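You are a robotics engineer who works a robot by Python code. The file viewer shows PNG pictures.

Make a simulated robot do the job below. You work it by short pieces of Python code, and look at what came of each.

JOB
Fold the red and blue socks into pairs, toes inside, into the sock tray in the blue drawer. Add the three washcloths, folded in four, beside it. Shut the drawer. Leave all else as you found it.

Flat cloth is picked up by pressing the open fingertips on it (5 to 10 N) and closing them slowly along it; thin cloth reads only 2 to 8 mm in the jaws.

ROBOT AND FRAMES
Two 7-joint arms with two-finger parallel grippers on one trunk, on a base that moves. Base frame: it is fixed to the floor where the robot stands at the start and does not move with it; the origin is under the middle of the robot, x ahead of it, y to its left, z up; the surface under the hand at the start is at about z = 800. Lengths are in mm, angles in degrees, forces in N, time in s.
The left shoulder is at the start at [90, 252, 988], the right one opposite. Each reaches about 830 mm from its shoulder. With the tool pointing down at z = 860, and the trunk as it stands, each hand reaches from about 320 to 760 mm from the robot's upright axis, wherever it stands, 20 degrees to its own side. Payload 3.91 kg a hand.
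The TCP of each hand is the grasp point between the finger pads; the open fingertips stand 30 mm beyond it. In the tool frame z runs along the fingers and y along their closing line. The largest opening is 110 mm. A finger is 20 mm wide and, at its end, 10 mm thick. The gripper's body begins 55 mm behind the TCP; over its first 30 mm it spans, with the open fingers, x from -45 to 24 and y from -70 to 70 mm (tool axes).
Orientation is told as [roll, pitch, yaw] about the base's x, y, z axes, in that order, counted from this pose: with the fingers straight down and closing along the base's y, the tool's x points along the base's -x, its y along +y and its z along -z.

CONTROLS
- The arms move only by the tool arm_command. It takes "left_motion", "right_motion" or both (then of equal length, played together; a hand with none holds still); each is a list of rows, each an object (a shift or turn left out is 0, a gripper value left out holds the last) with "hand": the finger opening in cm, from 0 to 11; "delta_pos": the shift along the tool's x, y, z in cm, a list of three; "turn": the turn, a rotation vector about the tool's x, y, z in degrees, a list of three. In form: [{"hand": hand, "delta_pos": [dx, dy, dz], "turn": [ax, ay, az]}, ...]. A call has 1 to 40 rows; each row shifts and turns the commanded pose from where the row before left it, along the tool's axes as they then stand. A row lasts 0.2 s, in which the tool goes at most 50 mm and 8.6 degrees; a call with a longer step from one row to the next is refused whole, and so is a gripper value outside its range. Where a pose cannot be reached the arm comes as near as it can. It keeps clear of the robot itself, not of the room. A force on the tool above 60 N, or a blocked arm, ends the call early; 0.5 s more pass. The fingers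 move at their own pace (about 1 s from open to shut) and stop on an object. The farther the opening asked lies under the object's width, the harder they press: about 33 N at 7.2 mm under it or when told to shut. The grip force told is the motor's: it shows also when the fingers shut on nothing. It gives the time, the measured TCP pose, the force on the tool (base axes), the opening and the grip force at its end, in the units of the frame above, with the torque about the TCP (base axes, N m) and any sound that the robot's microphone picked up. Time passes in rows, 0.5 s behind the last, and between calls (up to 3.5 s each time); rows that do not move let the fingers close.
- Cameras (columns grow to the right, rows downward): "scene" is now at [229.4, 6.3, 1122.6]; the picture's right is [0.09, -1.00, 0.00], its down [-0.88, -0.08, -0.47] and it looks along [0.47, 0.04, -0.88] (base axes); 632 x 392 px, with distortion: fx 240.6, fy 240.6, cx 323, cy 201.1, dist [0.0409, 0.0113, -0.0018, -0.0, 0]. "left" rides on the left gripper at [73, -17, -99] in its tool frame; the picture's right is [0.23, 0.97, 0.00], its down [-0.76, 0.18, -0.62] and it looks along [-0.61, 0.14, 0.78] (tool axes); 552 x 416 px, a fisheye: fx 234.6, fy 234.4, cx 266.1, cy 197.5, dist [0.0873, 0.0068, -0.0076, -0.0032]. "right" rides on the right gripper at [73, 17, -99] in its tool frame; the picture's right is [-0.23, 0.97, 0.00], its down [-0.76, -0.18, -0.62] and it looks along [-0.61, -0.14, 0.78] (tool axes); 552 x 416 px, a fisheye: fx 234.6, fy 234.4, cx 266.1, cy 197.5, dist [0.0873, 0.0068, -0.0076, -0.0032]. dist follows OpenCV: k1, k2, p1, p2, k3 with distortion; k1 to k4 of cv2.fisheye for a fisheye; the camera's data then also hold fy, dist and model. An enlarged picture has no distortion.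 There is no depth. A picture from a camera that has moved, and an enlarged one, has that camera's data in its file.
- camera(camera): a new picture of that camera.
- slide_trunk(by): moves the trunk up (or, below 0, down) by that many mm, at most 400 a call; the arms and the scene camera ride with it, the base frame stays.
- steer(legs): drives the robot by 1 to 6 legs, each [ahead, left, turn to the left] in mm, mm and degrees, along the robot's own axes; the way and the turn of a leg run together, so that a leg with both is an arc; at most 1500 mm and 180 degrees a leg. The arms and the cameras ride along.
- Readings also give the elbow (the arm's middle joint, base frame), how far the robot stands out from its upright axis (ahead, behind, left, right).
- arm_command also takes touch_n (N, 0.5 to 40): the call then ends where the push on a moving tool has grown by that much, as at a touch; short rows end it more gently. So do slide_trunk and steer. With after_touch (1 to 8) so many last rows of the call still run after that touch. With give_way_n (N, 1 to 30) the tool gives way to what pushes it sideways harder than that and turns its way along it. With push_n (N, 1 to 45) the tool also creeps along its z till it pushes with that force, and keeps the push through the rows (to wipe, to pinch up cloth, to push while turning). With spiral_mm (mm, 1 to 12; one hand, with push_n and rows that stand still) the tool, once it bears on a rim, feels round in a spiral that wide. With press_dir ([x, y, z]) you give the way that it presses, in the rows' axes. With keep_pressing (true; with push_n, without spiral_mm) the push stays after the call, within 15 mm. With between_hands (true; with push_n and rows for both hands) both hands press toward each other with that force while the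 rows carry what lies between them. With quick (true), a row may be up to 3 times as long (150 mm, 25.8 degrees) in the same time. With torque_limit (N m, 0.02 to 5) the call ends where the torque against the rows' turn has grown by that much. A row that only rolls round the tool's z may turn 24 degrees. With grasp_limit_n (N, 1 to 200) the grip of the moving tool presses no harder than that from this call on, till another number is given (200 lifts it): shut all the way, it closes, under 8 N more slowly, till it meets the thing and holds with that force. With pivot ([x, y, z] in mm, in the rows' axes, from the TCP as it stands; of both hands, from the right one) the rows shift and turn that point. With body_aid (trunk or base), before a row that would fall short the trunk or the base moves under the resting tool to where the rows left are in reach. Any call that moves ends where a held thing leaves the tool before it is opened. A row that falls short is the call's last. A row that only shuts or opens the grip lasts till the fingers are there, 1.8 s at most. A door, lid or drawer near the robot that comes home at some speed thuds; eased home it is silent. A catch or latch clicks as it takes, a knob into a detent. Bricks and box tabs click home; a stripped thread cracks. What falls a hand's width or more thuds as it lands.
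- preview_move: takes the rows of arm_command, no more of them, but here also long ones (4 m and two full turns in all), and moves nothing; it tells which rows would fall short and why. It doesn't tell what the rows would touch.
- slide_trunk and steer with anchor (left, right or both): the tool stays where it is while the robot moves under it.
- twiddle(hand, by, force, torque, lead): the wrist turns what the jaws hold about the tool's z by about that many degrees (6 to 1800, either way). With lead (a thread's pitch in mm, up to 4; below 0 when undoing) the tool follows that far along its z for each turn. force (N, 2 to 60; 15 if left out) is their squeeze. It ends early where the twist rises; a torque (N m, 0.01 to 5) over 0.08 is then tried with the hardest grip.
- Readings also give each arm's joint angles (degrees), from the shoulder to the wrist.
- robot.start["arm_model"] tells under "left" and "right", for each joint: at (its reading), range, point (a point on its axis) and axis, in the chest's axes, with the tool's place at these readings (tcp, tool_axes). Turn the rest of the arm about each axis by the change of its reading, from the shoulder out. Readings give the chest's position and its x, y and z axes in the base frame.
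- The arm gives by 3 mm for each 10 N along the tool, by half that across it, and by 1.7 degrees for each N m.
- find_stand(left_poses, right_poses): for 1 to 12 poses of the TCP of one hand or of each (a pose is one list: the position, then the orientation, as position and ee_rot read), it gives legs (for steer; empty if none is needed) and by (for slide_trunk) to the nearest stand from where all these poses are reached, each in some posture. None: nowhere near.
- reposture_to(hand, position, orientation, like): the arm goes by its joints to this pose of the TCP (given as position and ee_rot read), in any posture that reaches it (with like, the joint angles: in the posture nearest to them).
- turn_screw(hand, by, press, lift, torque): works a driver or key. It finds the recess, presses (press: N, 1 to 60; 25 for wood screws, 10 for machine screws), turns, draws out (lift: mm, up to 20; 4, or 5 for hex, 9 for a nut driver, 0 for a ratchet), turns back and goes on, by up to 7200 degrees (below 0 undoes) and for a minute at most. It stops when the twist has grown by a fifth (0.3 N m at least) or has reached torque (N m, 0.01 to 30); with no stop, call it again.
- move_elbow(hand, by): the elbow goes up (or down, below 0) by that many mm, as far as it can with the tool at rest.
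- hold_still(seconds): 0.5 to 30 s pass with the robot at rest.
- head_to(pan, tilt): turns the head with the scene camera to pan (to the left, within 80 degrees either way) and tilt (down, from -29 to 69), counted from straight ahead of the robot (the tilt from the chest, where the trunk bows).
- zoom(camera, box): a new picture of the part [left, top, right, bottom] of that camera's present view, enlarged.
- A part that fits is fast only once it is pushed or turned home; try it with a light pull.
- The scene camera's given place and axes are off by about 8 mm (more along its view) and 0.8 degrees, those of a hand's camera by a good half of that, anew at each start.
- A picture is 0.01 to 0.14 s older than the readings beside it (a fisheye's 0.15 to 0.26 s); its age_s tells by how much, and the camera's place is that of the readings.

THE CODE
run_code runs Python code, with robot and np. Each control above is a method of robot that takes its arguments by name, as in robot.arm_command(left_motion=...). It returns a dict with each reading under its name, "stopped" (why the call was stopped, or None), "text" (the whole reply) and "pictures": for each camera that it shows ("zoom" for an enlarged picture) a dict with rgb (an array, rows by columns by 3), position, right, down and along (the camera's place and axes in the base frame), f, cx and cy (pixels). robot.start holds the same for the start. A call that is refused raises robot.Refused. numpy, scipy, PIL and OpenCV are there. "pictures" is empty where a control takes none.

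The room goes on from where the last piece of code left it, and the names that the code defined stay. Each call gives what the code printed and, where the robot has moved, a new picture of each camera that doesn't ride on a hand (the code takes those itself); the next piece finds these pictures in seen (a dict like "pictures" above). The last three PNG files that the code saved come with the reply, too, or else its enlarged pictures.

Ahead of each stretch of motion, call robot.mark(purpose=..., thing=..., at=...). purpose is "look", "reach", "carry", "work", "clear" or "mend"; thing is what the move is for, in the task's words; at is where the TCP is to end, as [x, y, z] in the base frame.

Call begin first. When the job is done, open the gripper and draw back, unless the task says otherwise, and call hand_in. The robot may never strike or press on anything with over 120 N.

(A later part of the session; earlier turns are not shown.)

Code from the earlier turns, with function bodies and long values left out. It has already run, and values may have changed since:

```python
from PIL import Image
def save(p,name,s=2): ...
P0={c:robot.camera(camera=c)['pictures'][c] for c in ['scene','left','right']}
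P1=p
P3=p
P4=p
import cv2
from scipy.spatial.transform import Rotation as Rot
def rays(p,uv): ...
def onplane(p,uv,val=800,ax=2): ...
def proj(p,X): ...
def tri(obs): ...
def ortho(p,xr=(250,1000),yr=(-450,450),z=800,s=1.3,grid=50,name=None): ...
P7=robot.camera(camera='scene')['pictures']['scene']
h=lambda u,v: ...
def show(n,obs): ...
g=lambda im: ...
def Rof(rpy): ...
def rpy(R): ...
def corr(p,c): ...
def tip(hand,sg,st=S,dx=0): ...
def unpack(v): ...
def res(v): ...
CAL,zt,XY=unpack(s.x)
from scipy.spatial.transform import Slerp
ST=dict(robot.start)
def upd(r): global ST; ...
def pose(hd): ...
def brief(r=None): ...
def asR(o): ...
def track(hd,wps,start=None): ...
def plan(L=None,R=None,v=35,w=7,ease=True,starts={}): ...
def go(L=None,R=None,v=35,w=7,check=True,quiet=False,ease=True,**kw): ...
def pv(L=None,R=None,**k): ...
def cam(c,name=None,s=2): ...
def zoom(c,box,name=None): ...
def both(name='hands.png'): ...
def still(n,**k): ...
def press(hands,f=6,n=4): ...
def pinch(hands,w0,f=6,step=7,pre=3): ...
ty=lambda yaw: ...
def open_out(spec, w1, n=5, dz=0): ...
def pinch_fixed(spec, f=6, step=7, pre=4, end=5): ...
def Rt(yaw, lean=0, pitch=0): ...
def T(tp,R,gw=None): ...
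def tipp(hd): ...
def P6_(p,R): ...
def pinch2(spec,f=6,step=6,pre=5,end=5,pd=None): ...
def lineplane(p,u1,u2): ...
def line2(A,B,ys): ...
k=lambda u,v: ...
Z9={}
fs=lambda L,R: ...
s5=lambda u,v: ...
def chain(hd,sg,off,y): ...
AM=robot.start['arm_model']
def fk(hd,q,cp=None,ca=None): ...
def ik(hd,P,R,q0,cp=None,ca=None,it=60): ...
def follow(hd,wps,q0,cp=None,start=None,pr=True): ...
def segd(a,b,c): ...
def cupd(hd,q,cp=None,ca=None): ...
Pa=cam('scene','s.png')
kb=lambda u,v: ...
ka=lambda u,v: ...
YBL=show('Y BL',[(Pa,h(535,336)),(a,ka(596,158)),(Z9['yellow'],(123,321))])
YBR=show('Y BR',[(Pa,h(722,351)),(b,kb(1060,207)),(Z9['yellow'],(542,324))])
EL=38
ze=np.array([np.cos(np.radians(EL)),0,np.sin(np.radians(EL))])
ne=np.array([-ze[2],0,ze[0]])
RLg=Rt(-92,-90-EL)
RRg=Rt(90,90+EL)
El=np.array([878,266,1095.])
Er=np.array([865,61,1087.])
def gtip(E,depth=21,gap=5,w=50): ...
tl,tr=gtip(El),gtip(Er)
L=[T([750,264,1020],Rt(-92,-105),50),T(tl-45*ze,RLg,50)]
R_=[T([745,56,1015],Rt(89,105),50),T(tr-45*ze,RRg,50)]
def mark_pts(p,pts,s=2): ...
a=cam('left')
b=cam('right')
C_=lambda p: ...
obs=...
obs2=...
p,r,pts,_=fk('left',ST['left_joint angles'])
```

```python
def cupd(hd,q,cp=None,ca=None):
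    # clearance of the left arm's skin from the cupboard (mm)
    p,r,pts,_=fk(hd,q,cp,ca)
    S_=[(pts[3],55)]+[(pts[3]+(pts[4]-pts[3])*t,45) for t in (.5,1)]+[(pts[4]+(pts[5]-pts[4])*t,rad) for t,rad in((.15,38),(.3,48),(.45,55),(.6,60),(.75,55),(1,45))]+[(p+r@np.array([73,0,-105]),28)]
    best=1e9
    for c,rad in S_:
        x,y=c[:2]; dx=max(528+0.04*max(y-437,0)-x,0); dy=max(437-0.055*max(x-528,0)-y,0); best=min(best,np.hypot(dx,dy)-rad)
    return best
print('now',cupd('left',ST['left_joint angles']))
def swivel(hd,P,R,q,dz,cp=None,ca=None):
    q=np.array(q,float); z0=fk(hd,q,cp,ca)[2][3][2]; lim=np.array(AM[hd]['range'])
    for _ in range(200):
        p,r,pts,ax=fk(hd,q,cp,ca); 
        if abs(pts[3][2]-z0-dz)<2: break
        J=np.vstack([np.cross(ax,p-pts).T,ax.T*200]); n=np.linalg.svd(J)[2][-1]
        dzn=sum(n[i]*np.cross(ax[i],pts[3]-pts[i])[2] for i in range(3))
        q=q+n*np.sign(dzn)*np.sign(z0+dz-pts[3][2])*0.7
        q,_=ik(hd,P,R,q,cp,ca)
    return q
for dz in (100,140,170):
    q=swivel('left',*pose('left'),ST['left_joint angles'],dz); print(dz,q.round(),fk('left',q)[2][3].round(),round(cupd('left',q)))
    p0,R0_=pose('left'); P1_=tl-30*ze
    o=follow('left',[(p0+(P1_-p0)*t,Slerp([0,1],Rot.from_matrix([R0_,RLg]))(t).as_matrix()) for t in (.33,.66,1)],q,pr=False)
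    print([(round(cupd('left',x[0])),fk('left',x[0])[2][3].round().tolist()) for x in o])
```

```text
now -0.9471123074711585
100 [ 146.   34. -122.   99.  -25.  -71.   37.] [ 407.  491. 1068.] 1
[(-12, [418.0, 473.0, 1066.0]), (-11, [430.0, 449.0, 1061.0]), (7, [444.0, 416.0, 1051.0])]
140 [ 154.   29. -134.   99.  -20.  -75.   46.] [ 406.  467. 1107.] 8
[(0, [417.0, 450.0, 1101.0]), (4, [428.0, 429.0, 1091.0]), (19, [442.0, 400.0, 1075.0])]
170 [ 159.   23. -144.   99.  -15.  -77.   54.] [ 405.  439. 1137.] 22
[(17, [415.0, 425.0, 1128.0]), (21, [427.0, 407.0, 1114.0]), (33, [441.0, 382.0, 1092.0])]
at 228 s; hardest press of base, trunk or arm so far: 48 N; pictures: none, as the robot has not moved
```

```python
CA0=np.array(ST['chest axes'])
def stand(x,y,hdg):
    Rz=Rot.from_euler('z',hdg,degrees=True).as_matrix()
    return np.array([x,y,0])+Rz@np.array([73,0,1000.]), CA0@Rz.T
def path_eval(hd,W,q,cp,ca):
    out=[]
    for P,R in W:
        q,e=ik(hd,P,R,q,cp,ca,it=150); out.append((q.copy(),e))
    return out
WL=[T(tl-d*ze,RLg)[:2] for d in (160,120,80,40,0)]
WR=[T(tr-d*ze,RRg)[:2] for d in (160,120,80,40,0)]
for st in [(40,72,0),(40,20,6),(40,10,10),(30,10,12),(35,0,12),(25,0,15),(20,20,15),(40,-20,14)]:
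    cp,ca=stand(*st)
    ol=path_eval('left',WL,ST['left_joint angles'],cp,ca); orr=path_eval('right',WR,ST['right_joint angles'],cp,ca)
    print(st,'L clr',[round(cupd('left',q,cp,ca)) for q,e in ol],'q4',ol[-1][0][3].round(),round(ol[-1][1],1),'| R',orr[-1][0].round(),round(orr[-1][1],1))
for dz in (-80,-120,-150):
    q=swivel('left',*pose('left'),ST['left_joint angles'],dz); 
    o=path_eval('left',[T(tl-d*ze,RLg)[:2] for d in (90,60,30,0)],q,None,None)
    print(dz,q.round(),fk('left',q)[2][3].round(),round(cupd('left',q)),[(round(cupd('left',x[0])),fk('left',x[0])[2][3].round().tolist()) for x in o])
```

```text
(40, 72, 0) L clr [-1, -9, -24, -23, -6] q4 61.0 0.1 | R [ 134.   -4. -113.   44.  -30.  -63.   40.] 0.0
(40, 20, 6) L clr [20, 17, 8, 9, 28] q4 49.0 0.0 | R [ 135.   -1. -113.   48.  -27.  -68.   35.] 0.2
(40, 10, 10) L clr [29, 25, 22, 26, 51] q4 38.0 0.0 | R [ 136.    6. -113.   55.  -26.  -72.   32.] 0.1
(30, 10, 12) L clr [36, 33, 36, 45, 53] q4 7.0 2.6 | R [ 136.    8. -114.   55.  -26.  -71.   33.] 0.1
(35, 0, 12) L clr [37, 33, 36, 43, 53] q4 22.0 0.1 | R [ 136.    7. -113.   55.  -26.  -72.   32.] 0.1
(25, 0, 15) L clr [45, 44, 53, 54, 54] q4 12.0 29.1 | R [ 137.   12. -114.   57.  -26.  -73.   32.] 0.0
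(20, 20, 15) L clr [43, 42, 52, 54, 52] q4 5.0 41.1 | R [ 137.   15. -115.   59.  -27.  -72.   33.] 0.0
(40, -20, 14) L clr [43, 40, 46, 54, 53] q4 8.0 2.1 | R [ 136.    8. -113.   57.  -25.  -74.   30.] 0.0
-80 [104.  36. -64.  99. -37. -52.   1.] [397. 499. 891.] 8 [(-9, [408.0, 471.0, 878.0]), (-13, [421.0, 456.0, 892.0]), (-7, [433.0, 439.0, 909.0]), (5, [444.0, 418.0, 928.0])]
-120 [ 95.  32. -51.  99. -38. -46.  -8.] [391. 479. 851.] 15 [(7, [401.0, 446.0, 837.0]), (5, [416.0, 432.0, 855.0]), (10, [430.0, 417.0, 876.0]), (18, [442.0, 400.0, 900.0])]
-150 [ 89.  27. -42.  99. -38. -41. -17.] [387. 456. 820.] 25 [(31, [394.0, 411.0, 804.0]), (29, [411.0, 401.0, 826.0]), (32, [426.0, 390.0, 850.0]), (36, [440.0, 379.0, 880.0])]
at 228 s; hardest press of base, trunk or arm so far: 48 N; pictures: none, as the robot has not moved
```

```python
robot.mark(purpose='mend',thing='left forearm clear of the cupboard',at=[760,260,1038])
upd(robot.steer(legs=[[-14,-68,10.5]],anchor='both')); brief()
print('clear',cupd('left',ST['left_joint angles']))
o=path_eval('left',[T(tl-d*ze,RLg)[:2] for d in (90,60,30,0)],ST['left_joint angles'],None,None); print([(round(cupd('left',x[0])),x[0][3].round(),round(x[1],1)) for x in o])
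pv([T(tl-45*ze,RLg,50),T(tl,RLg)],[T(tr-45*ze,RRg,50),T(tr,RRg)])
```

```text
t 230.2 stopped: None base [31.8, 5.0, 10.7] chest [103.3, 18.6, 998.6]
  left [759.9, 261.0, 1037.0] [115.0, 0.0, -92.0] F [-0.1, -0.1, -0.2] w 50.4 gf 0.0 elb [346.9, 459.0, 967.1] q [122, 29, -89, 84, -39, -49, 26]
  right [762.5, 61.1, 1033.8] [-115.2, -0.1, 89.8] F [-0.6, 0.2, -1.1] w 49.5 gf 0.0 elb [496.1, -221.0, 1033.0] q [136, 14, -110, 84, -16, -86, 20]
  >> hardest press of base, trunk or arm so far: 48 N
  >> stops so far: 1
clear 33.65496465048602
[(33, np.float64(67.0), np.float64(0.0)), (33, np.float64(58.0), np.float64(0.0)), (43, np.float64(46.0), np.float64(0.1)), (53, np.float64(28.0), np.float64(0.1))]
5 rows: every row is in reach
at 230 s; hardest press of base, trunk or arm so far: 48 N; pictures: scene
```

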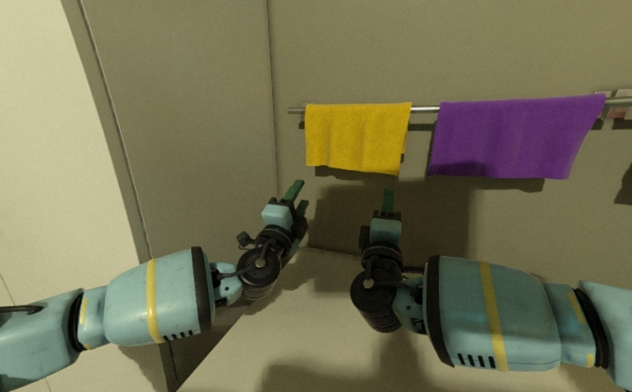

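```python
robot.mark(purpose='reach',thing='yellow washcloth',at=list(tl-30*ze))
r=go([T(tl-40*ze,RLg,50)],[T(tr-40*ze,RRg,50)],v=18)
print('cupboard',cupd('left',ST['left_joint angles']))
a=cam('left'); b=cam('right')
Image.fromarray(mark_pts(a,[YBL,El])).save('l.png'); Image.fromarray(mark_pts(b,[YBR,Er])).save('r.png')
zoom('scene',[270,90,450,230],'z1.png');
```

```text
t 231.8 stopped: None base [31.9, 4.9, 10.7] chest [103.6, 18.2, 998.6]
  left [827.3, 266.0, 1080.8] [127.9, 0.2, -92.1] F [-0.3, -0.2, -0.4] w 50.4 gf 0.1 elb [388.1, 380.0, 968.8] q [123, 14, -87, 51, -67, -44, 54]
  right [814.4, 60.9, 1072.2] [-127.9, 0.0, 90.1] F [-0.5, 0.1, -0.9] w 49.5 gf 0.0 elb [496.1, -188.0, 1022.9] q [135, 9, -112, 63, -28, -78, 30]
  >> left joints allow a turn about the tool's z of: [250.0, -120.0]
  >> right joints allow a turn about the tool's z of: [160.0, -220.0]
  >> hardest press of base, trunk or arm so far: 48 N
  >> stops so far: 1
cupboard 37.35318029438112
at 232 s; hardest press of base, trunk or arm so far: 48 N; pictures: scene, l.png, r.png, z1.png
```

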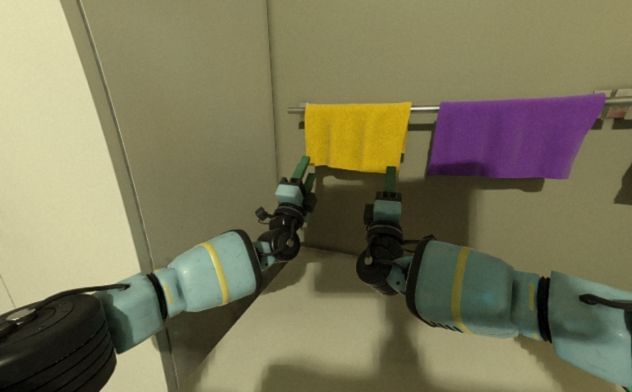

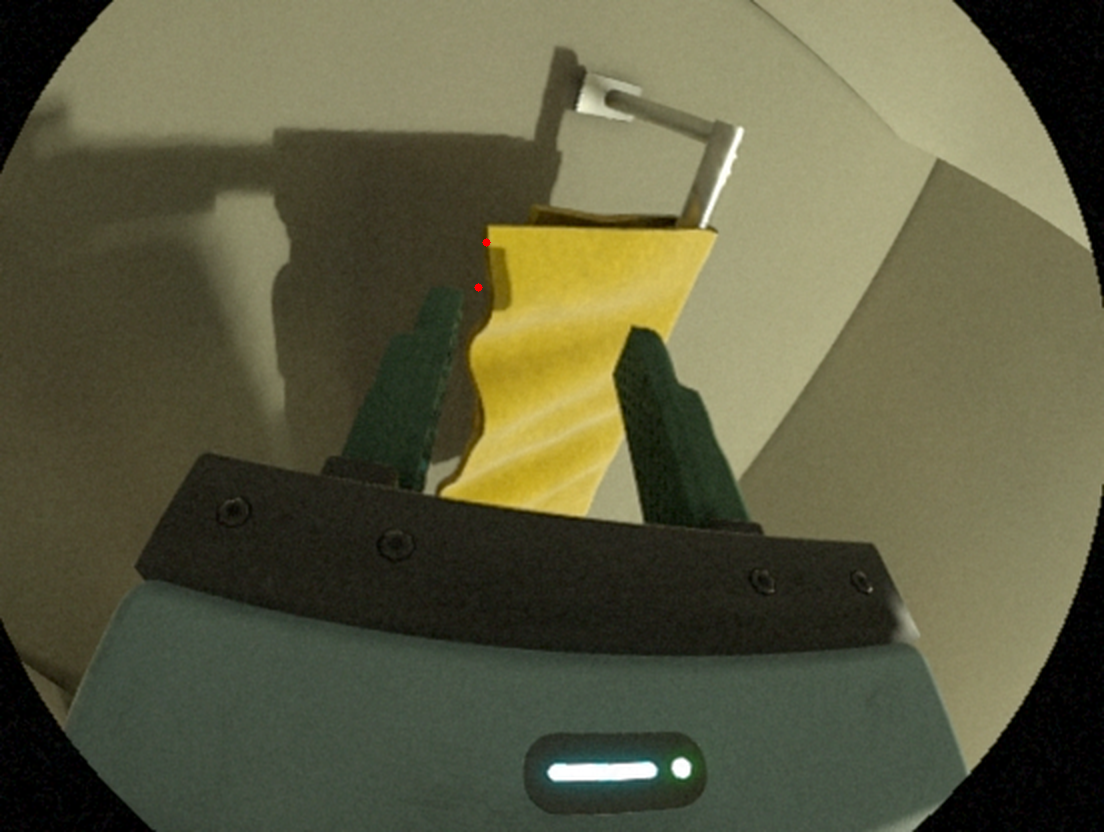

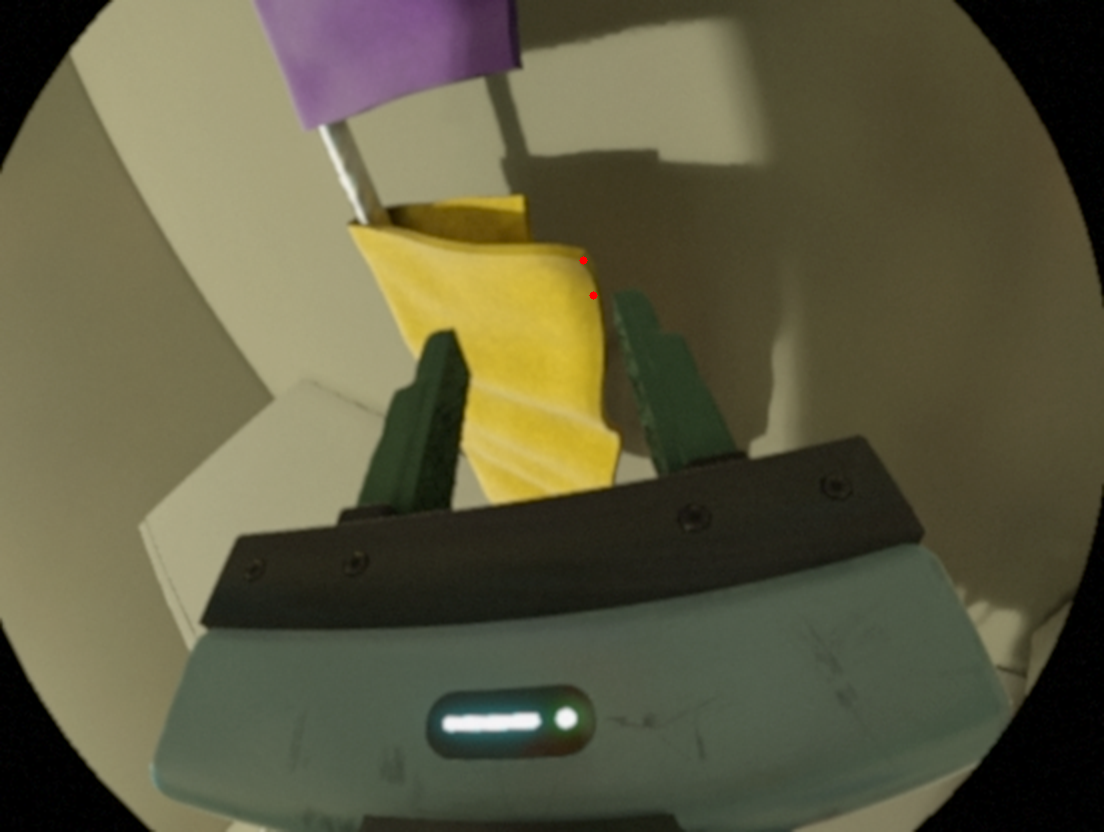

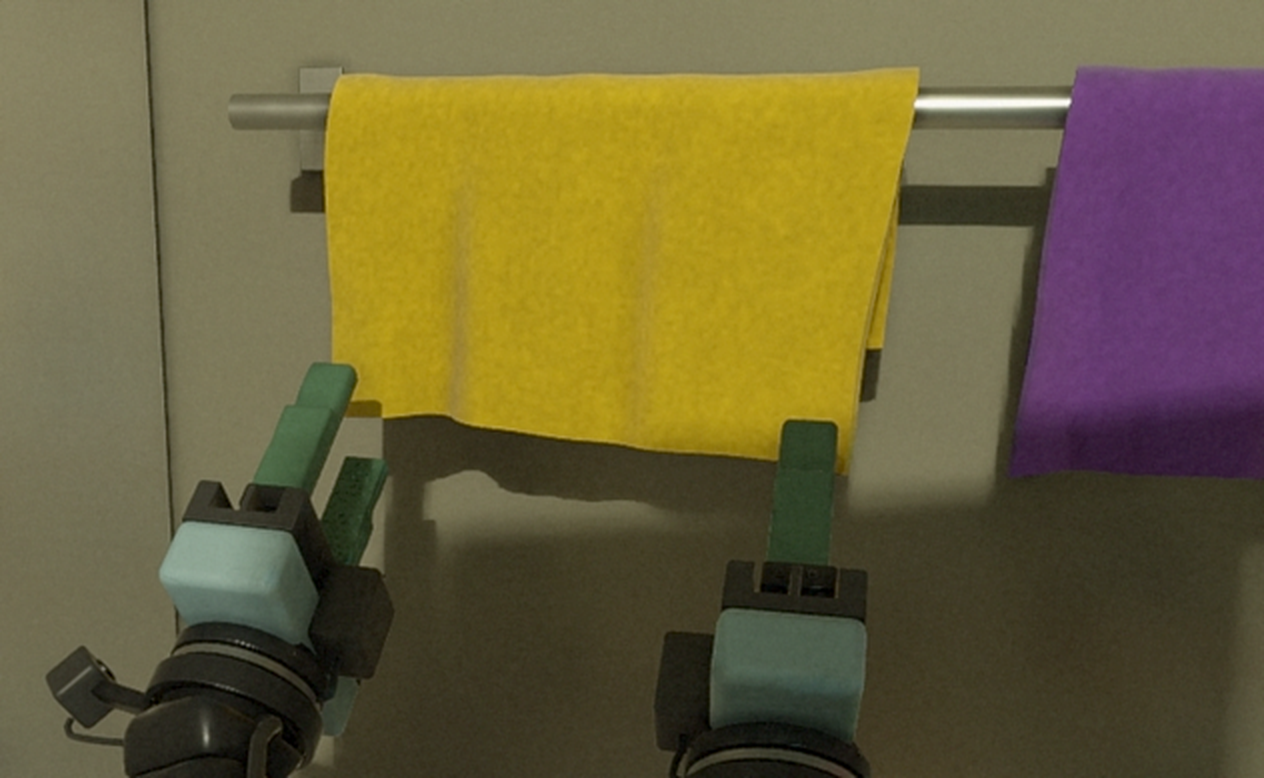

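```python
r=go([T(tl+3*ze+[0,2,0],RLg,50)],[T(tr+4*ze-2*ne,RRg,50)],v=12)
a=cam('left'); b=cam('right'); g(np.hstack([a['rgb'],b['rgb']])).resize((1656,624),Image.LANCZOS).save('pre.png')
def close_on_edge(w0=50,rise=7):
    ws=[w0,40,30,20,12,0]; tot=w0/2-2-rise
    m={}
    for hd in('left','right'):
        _,R=pose(hd); dn=R.T@(-ne)
        m[hd+'_motion']=[{'hand':w/10,'delta_pos':(dn*tot/5/10).tolist()} for w in ws[1:]]+still(3,hand=0)
    return upd(robot.arm_command(**m))
if r and not r['stopped']:
    robot.mark(purpose='work',thing='yellow washcloth',at=list(tl-30*ze-16*ne))
    close_on_edge(); brief()
a,b=both(); zoom('scene',[270,90,450,230],'z1.png');
```

```text
t 233.2 stopped: None base [31.9, 4.9, 10.7] chest [103.7, 18.1, 998.6]
  left [861.4, 269.4, 1106.9] [127.9, 0.2, -92.1] F [-0.3, 0.0, -0.2] w 50.4 gf 0.0 elb [405.1, 312.1, 989.0] q [127, 2, -91, 25, -76, -39, 74]
  right [850.1, 60.3, 1098.5] [-128.0, 0.0, 90.1] F [-0.7, 0.0, -1.1] w 49.5 gf 0.0 elb [491.0, -163.2, 1025.9] q [135, 4, -112, 49, -27, -68, 34]
  >> left joints allow a turn about the tool's z of: [250.0, -100.0]
  >> right joints allow a turn about the tool's z of: [150.0, -220.0]
  >> hardest press of base, trunk or arm so far: 48 N
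  >> stops so far: 1
t 234.3 stopped: None base [31.9, 4.9, 10.7] chest [103.6, 18.2, 998.6]
  left [865.8, 268.6, 1101.1] [128.2, -0.3, -92.2] F [-0.2, -0.1, -0.3] w 12.3 gf 0.1 elb [408.1, 273.9, 984.9] q [127, -5, -95, 12, -81, -39, 85]
  right [858.4, 60.4, 1088.2] [-128.0, -0.1, 90.0] F [-0.5, 0.1, -0.8] w 9.5 gf 0.3 elb [490.0, -153.1, 1016.0] q [133, 2, -113, 45, -28, -67, 36]
  >> left hand out of reach, approached as far as the arm can: row 4 (row 4: the arm is stretched; short by 5.0 mm and 0.0 degrees)
  >> left joints allow a turn about the tool's z of: [260.0, -90.0]
  >> right joints allow a turn about the tool's z of: [150.0, -220.0]
  >> hardest press of base, trunk or arm so far: 48 N
  >> stops so far: 1
at 235 s; hardest press of base, trunk or arm so far: 48 N; pictures: scene, pre.png, hands.png, z1.png
```

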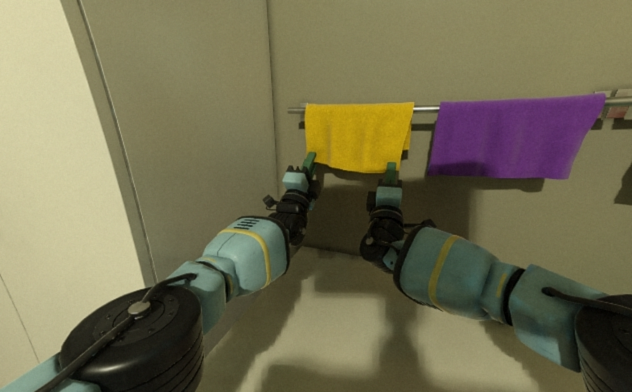

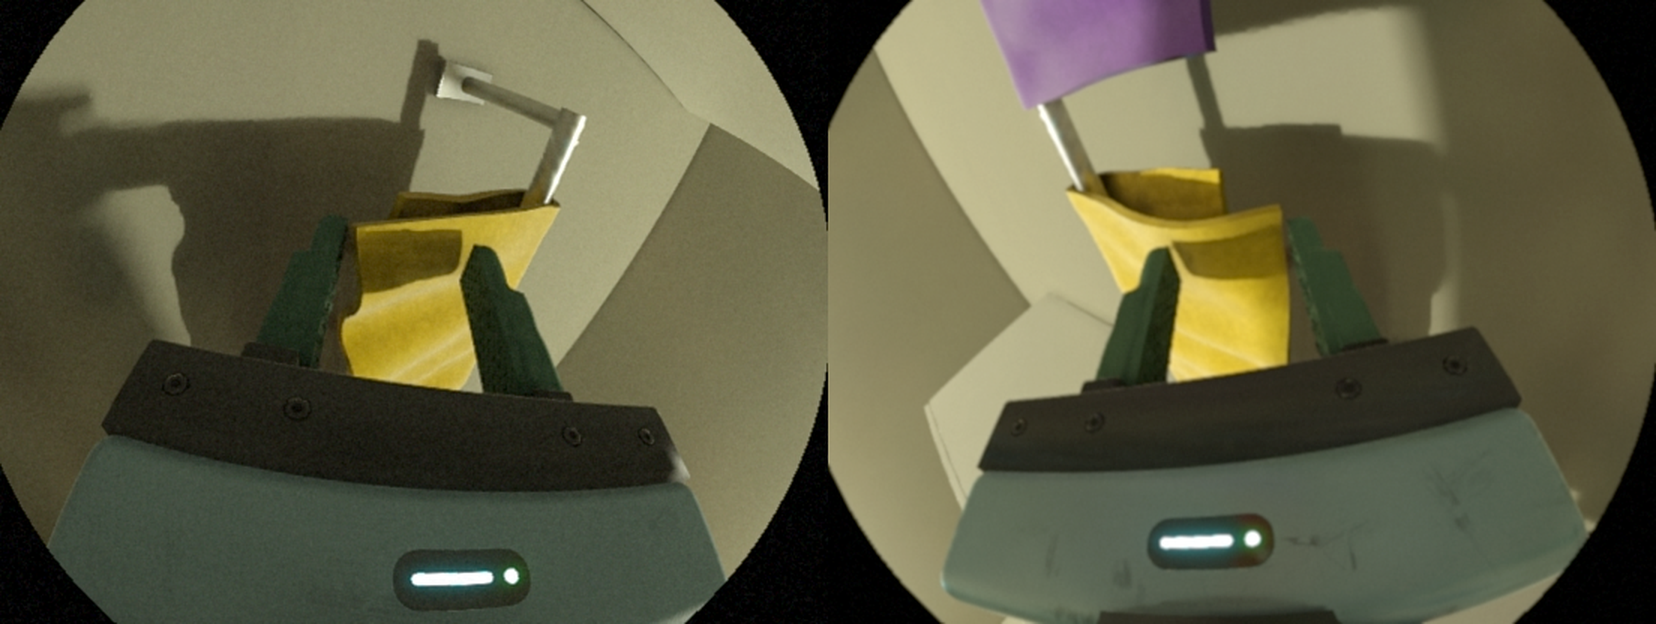

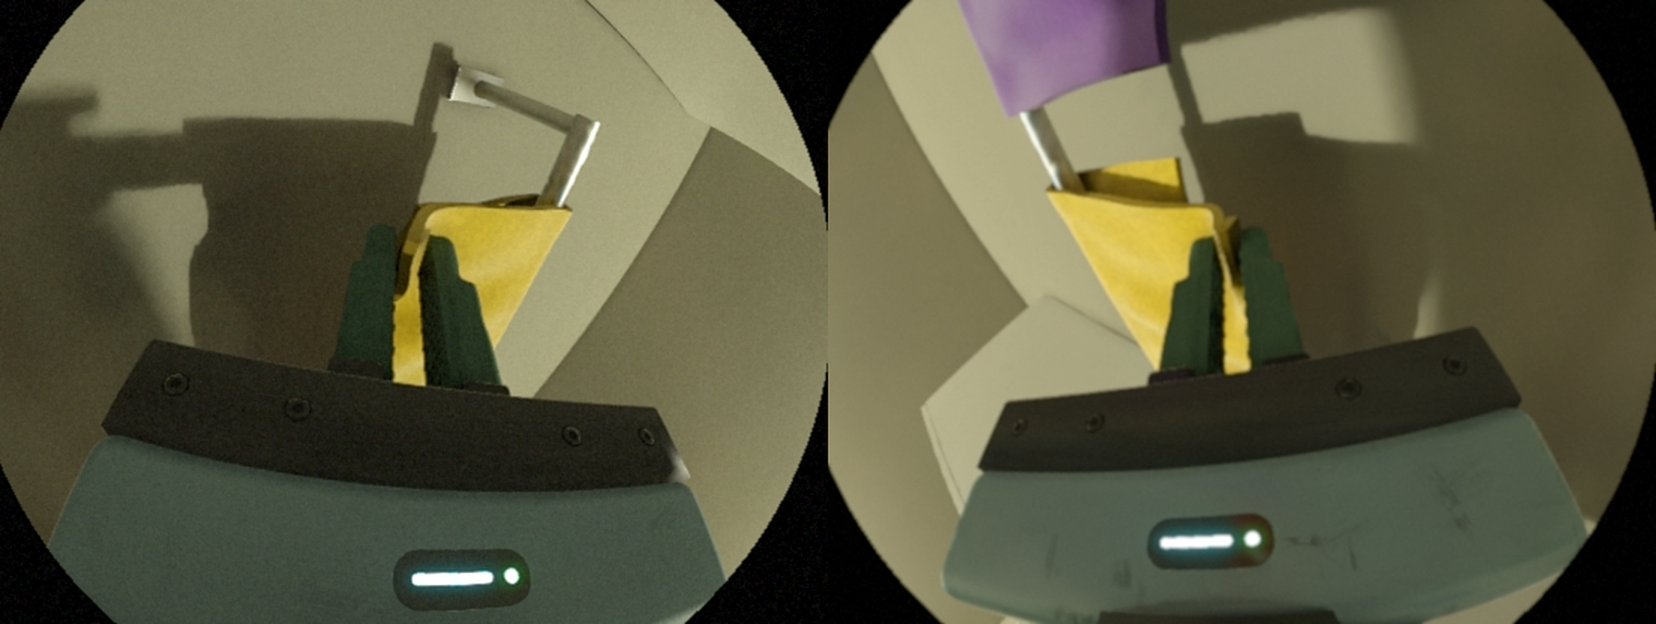

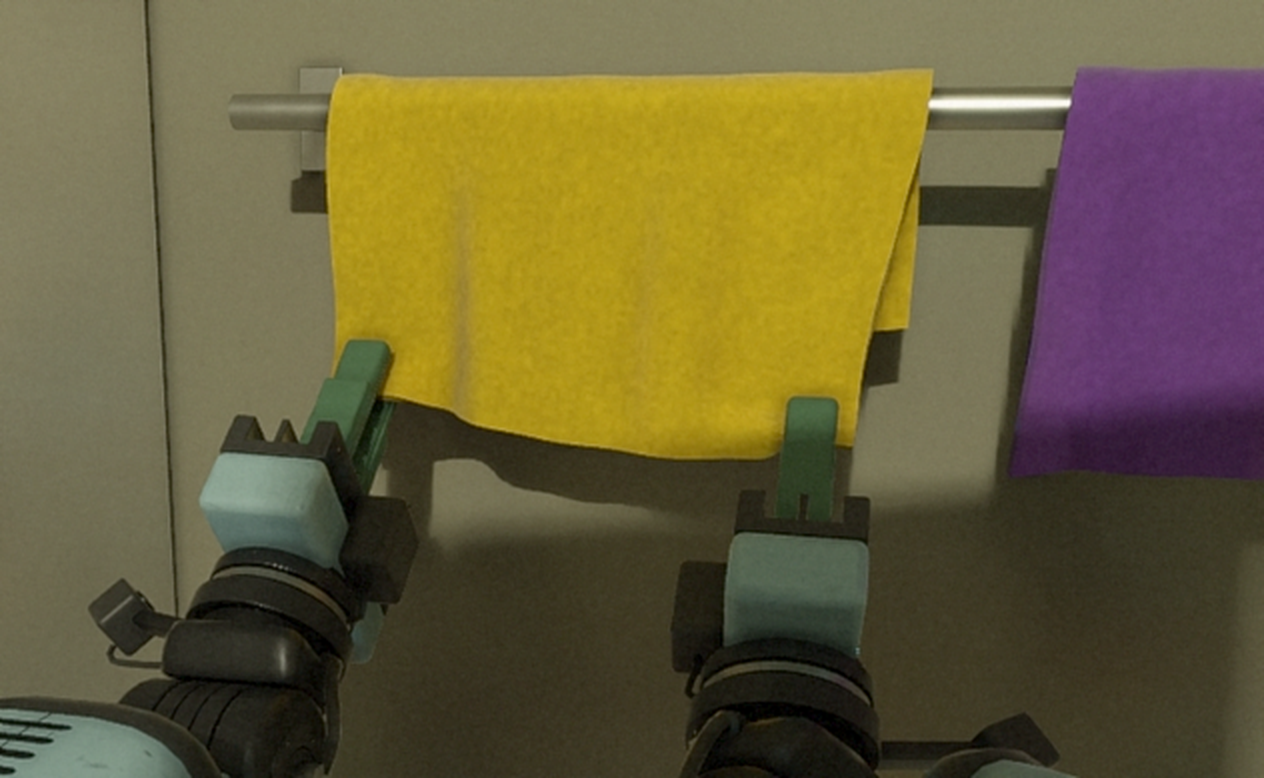

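```python
upd(robot.arm_command(left_motion=still(3,hand=0),right_motion=still(3,hand=0))); print(ST['left_grip_width'],ST['right_grip_width'],ST['left_finger_force'],ST['right_finger_force'])
def pair(x,z,ln,yc,hw,yaw=0):
    c,s=np.cos(np.radians(yaw)),np.sin(np.radians(yaw))
    return T([x-s*hw,yc+c*hw,z],Rt(-90+yaw,-ln)),T([x+s*hw,yc-c*hw,z],Rt(90+yaw,ln))
def pairs(lst):
    pr=[pair(*x) for x in lst]; return [p[0] for p in pr],[p[1] for p in pr]
L,R_=pairs([(825,1108,116,160,106,-2),(745,1118,96,150,106,-1),(670,1132,76,138,106,0),(640,1125,62,125,106,0)])
o=path_eval('left',[x[:2] for x in L],ST['left_joint angles'],None,None); print([round(cupd('left',x[0])) for x in o])
robot.mark(purpose='carry',thing='yellow washcloth',at=list(L[-1][0]))
r=go(L,R_,v=[16,20,20,18])
a,b=both()
```

```text
4.2 4.6 4.6 20.1
[32, 56, 91, 105]
t 244.9 stopped: None base [31.9, 4.8, 10.7] chest [103.7, 18.1, 998.5]
  left [614.0, 230.5, 1138.8] [62.3, 0.1, -89.9] F [0.0, -0.3, -0.5] w 4.2 gf 4.1 elb [300.2, 478.0, 1116.1] q [152, 35, -79, 103, 62, -78, -29]
  right [612.3, 20.1, 1139.3] [-62.2, 0.3, 89.8] F [-0.3, 0.2, -1.3] w 4.2 gf 33.4 elb [458.9, -274.8, 1139.9] q [154, 23, -79, 104, 57, -103, -9]
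  >> left joints allow a turn about the tool's z of: [150.0, -260.0]
  >> right joints allow a turn about the tool's z of: [190.0, -170.0]
  >> hardest press of base, trunk or arm so far: 48 N
  >> stops so far: 1
at 245 s; hardest press of base, trunk or arm so far: 48 N; pictures: scene, hands.png
```

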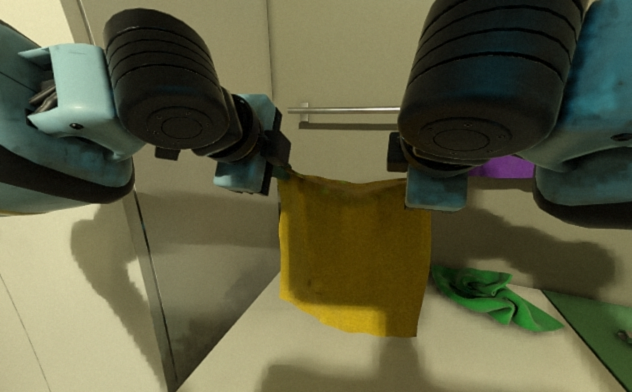

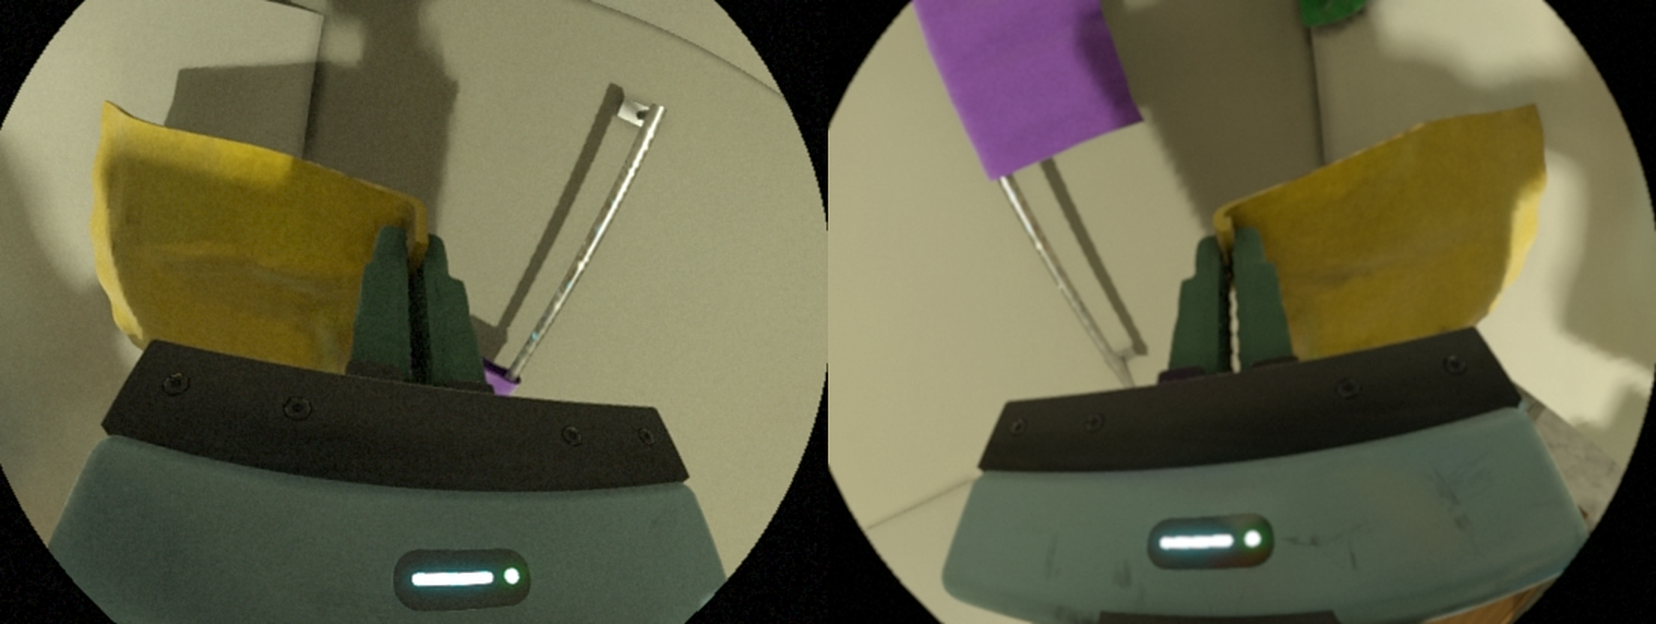

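```python
robot.mark(purpose='carry',thing='yellow washcloth',at=[450,110,1075])
upd(robot.steer(legs=[[-142,8,-10.7]]))
upd(robot.head_to(pan=0,tilt=42))
L,R_=pairs([(470,1062,45,0,110,0)])
r=go(L,R_,v=20)
Pa=cam('scene','s.png'); a,b=both()
```

```text
t 249.5 stopped: None base [-111.4, 0.5, -0.3] chest [-37.5, 0.0, 998.9]
  left [448.9, 110.5, 1083.1] [45.1, 0.1, -89.9] F [0.2, -1.0, -0.5] w 4.0 gf 3.8 elb [248.0, 396.1, 1121.9] q [152, 31, -79, 107, 74, -95, -16]
  right [448.8, -109.3, 1083.8] [-45.2, -0.1, 90.3] F [-0.4, 1.3, -1.0] w 4.2 gf 32.7 elb [259.0, -392.0, 1102.2] q [147, 30, -73, 107, 71, -99, -18]
  >> left joints allow a turn about the tool's z of: [150.0, -190.0]
  >> right joints allow a turn about the tool's z of: [190.0, -150.0]
  >> hardest press of base, trunk or arm so far: 48 N
  >> stops so far: 1
at 250 s; hardest press of base, trunk or arm so far: 48 N; pictures: scene, s.png, hands.png
```

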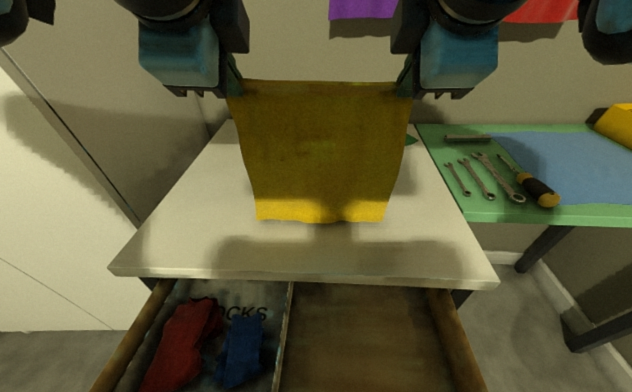

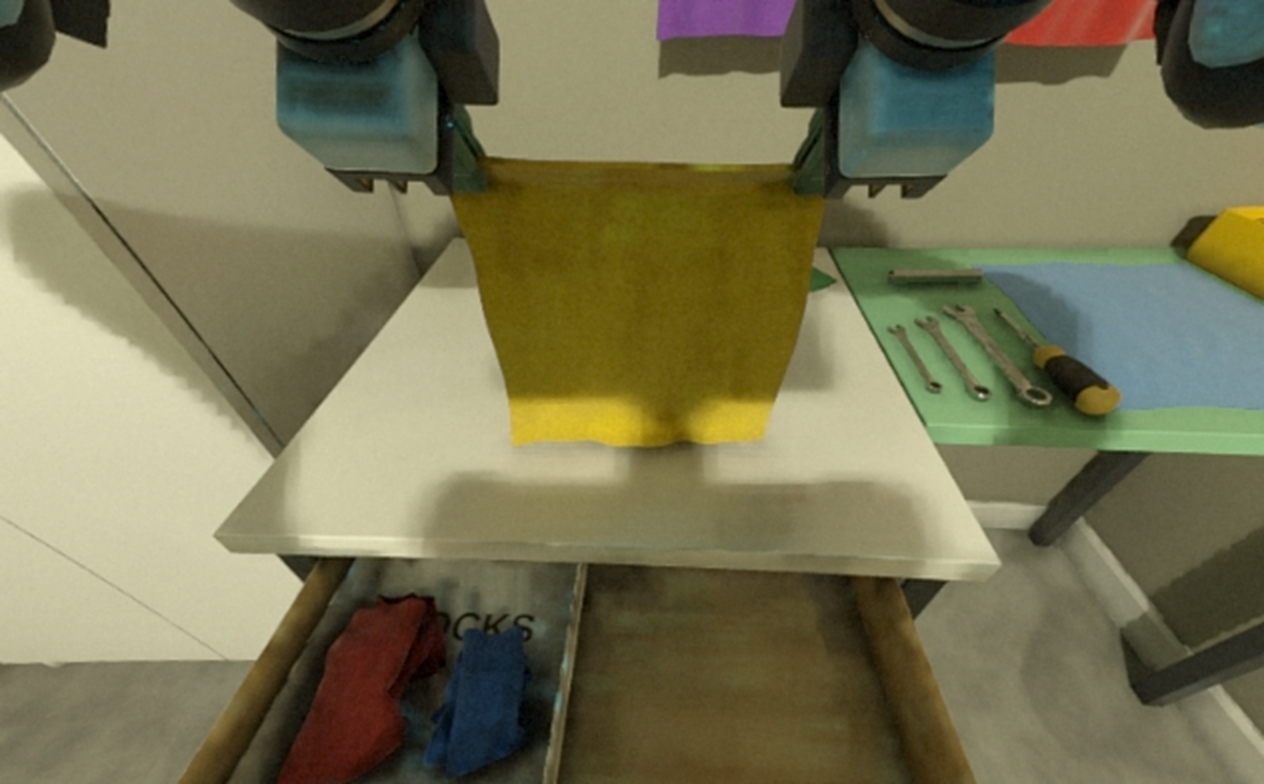

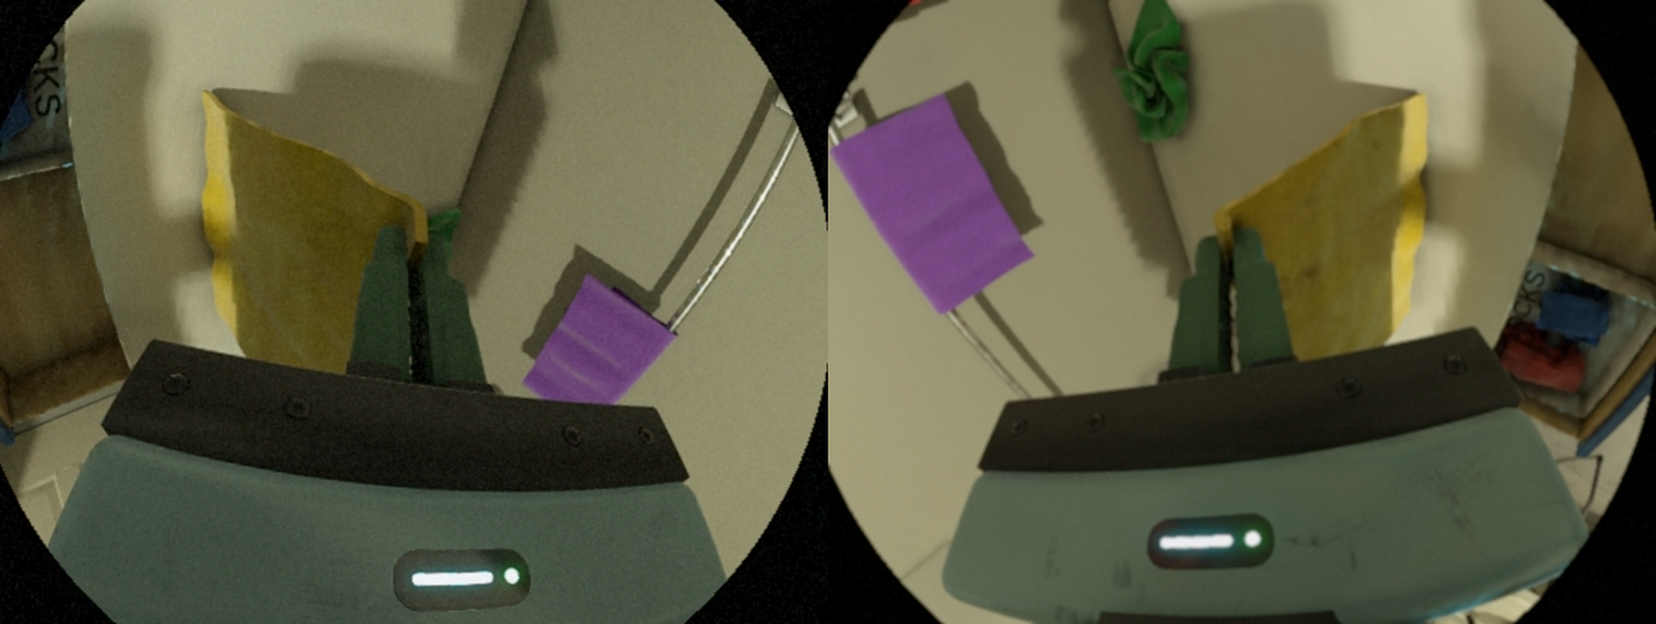

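```python
show('BL',[(Pa,h(513,445)),(a,ka(204,90))]); show('BR',[(Pa,h(764,440)),(b,kb(1425,93))]);
```

```text
BL [478.2 128.8 798. ] [1.9 2.9]
BR [ 473.1 -124.9  809.5] [0.3 0.5]
at 250 s; hardest press of base, trunk or arm so far: 48 N; pictures: none, as the robot has not moved
```

```python
L,R_=pairs([(498,1048,45,0,109,0),(556,988,45,0,109,0),(606,932,45,0,109,0)])
robot.mark(purpose='work',thing='yellow washcloth, first fold',at=list(L[-1][0]))
r=go(L,R_,v=16)
Pa=cam('scene'); a,b=both()
ortho(Pa,xr=(400,700),yr=(-200,200),z=803,s=2.6,grid=20,name='o1.png');
```

```text
t 253.1 stopped: None base [-111.4, 0.5, -0.3] chest [-37.3, -0.2, 996.8]
  left [584.1, 108.1, 952.7] [45.2, 0.2, -89.8] F [0.0, -0.4, -0.1] w 4.0 gf 4.2 elb [287.1, 367.0, 1049.0] q [138, 25, -89, 88, 60, -76, -24]
  right [584.4, -110.2, 952.5] [-45.1, -0.2, 89.6] F [-0.2, 0.4, -0.8] w 4.2 gf 32.9 elb [289.0, -367.1, 1029.8] q [134, 25, -84, 88, 56, -79, -26]
  >> left joints allow a turn about the tool's z of: [150.0, -250.0]
  >> right joints allow a turn about the tool's z of: [250.0, -150.0]
  >> hardest press of base, trunk or arm so far: 48 N
  >> stops so far: 1
at 253 s; hardest press of base, trunk or arm so far: 48 N; pictures: scene, hands.png, o1.png
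```

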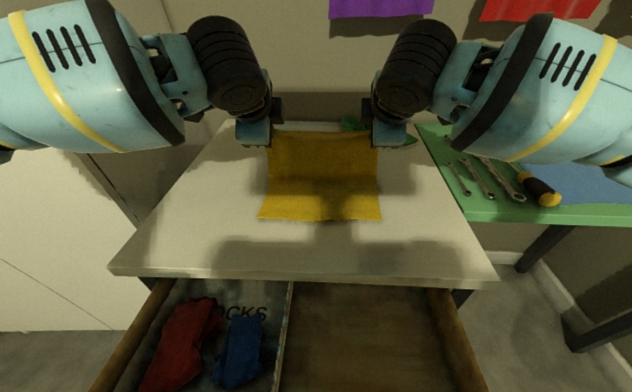

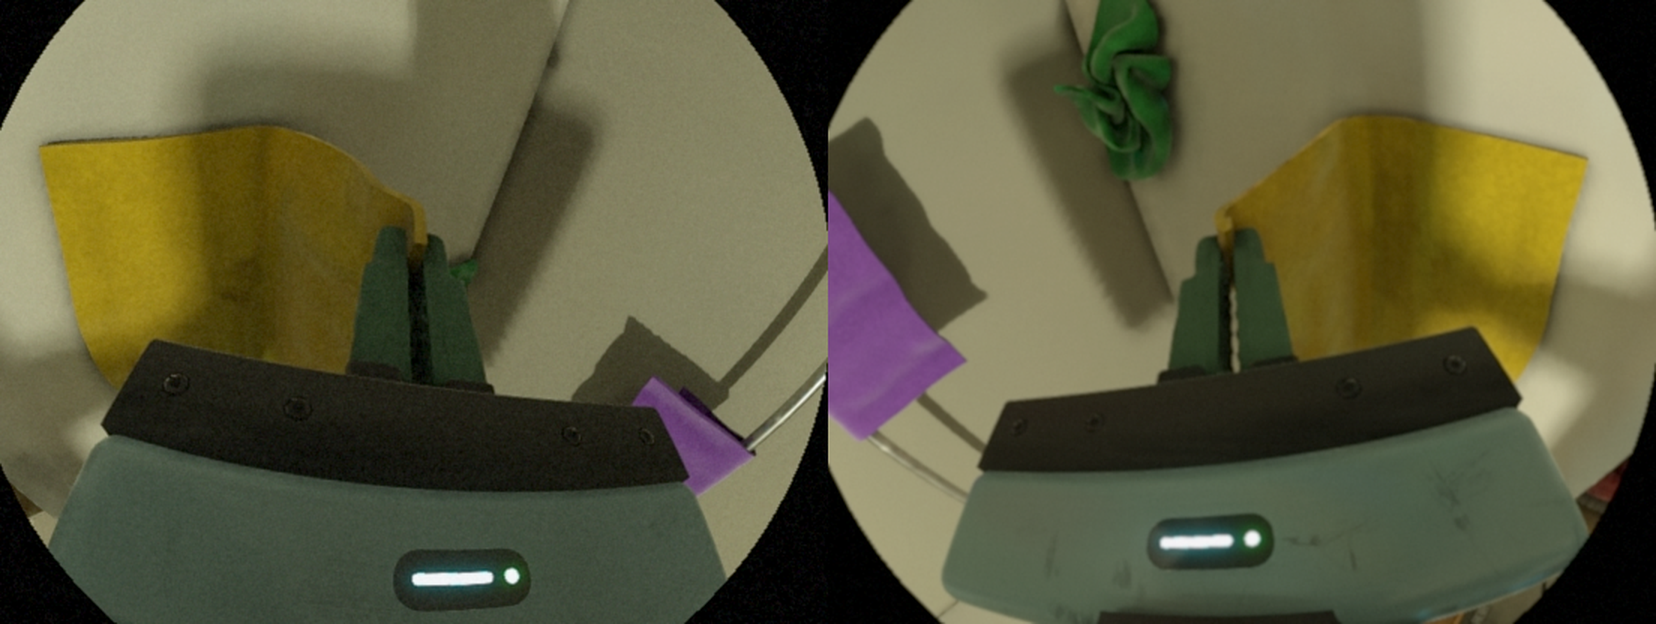

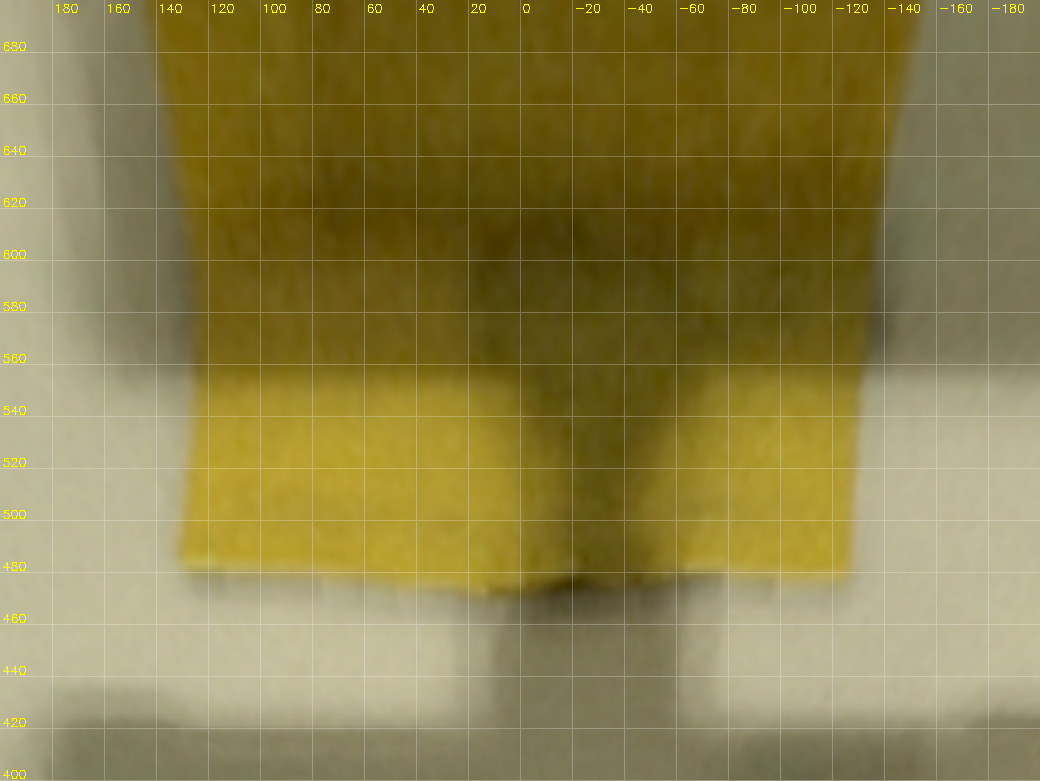

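```python
L,R_=pairs([(562,912,45,1,109,-.5),(520,868,45,2,109,-.7),(495,823,45,2.5,109,-.7)])
robot.mark(purpose='work',thing='yellow washcloth, first fold',at=list(L[-1][0]))
r=go(L,R_,v=[16,14,10])
z=zoom('scene',[220,140,420,260],'z1.png'); a,b=both()
```

```text
t 256.3 stopped: None base [-111.4, 0.5, -0.3] chest [-37.6, -0.2, 999.2]
  left [474.6, 111.8, 844.6] [44.9, -0.2, -90.9] F [-0.2, -0.8, -0.1] w 4.0 gf 4.0 elb [271.0, 414.0, 1001.9] q [130, 34, -95, 117, 46, -81, -3]
  right [471.3, -107.3, 844.5] [-44.9, 0.4, 89.6] F [-0.4, 0.4, -0.9] w 4.2 gf 33.0 elb [273.9, -407.1, 979.9] q [125, 33, -90, 117, 44, -86, -4]
  >> left joints allow a turn about the tool's z of: [200.0, -250.0]
  >> right joints allow a turn about the tool's z of: [250.0, -200.0]
  >> hardest press of base, trunk or arm so far: 48 N
  >> stops so far: 1
at 256 s; hardest press of base, trunk or arm so far: 48 N; pictures: scene, z1.png, hands.png
```

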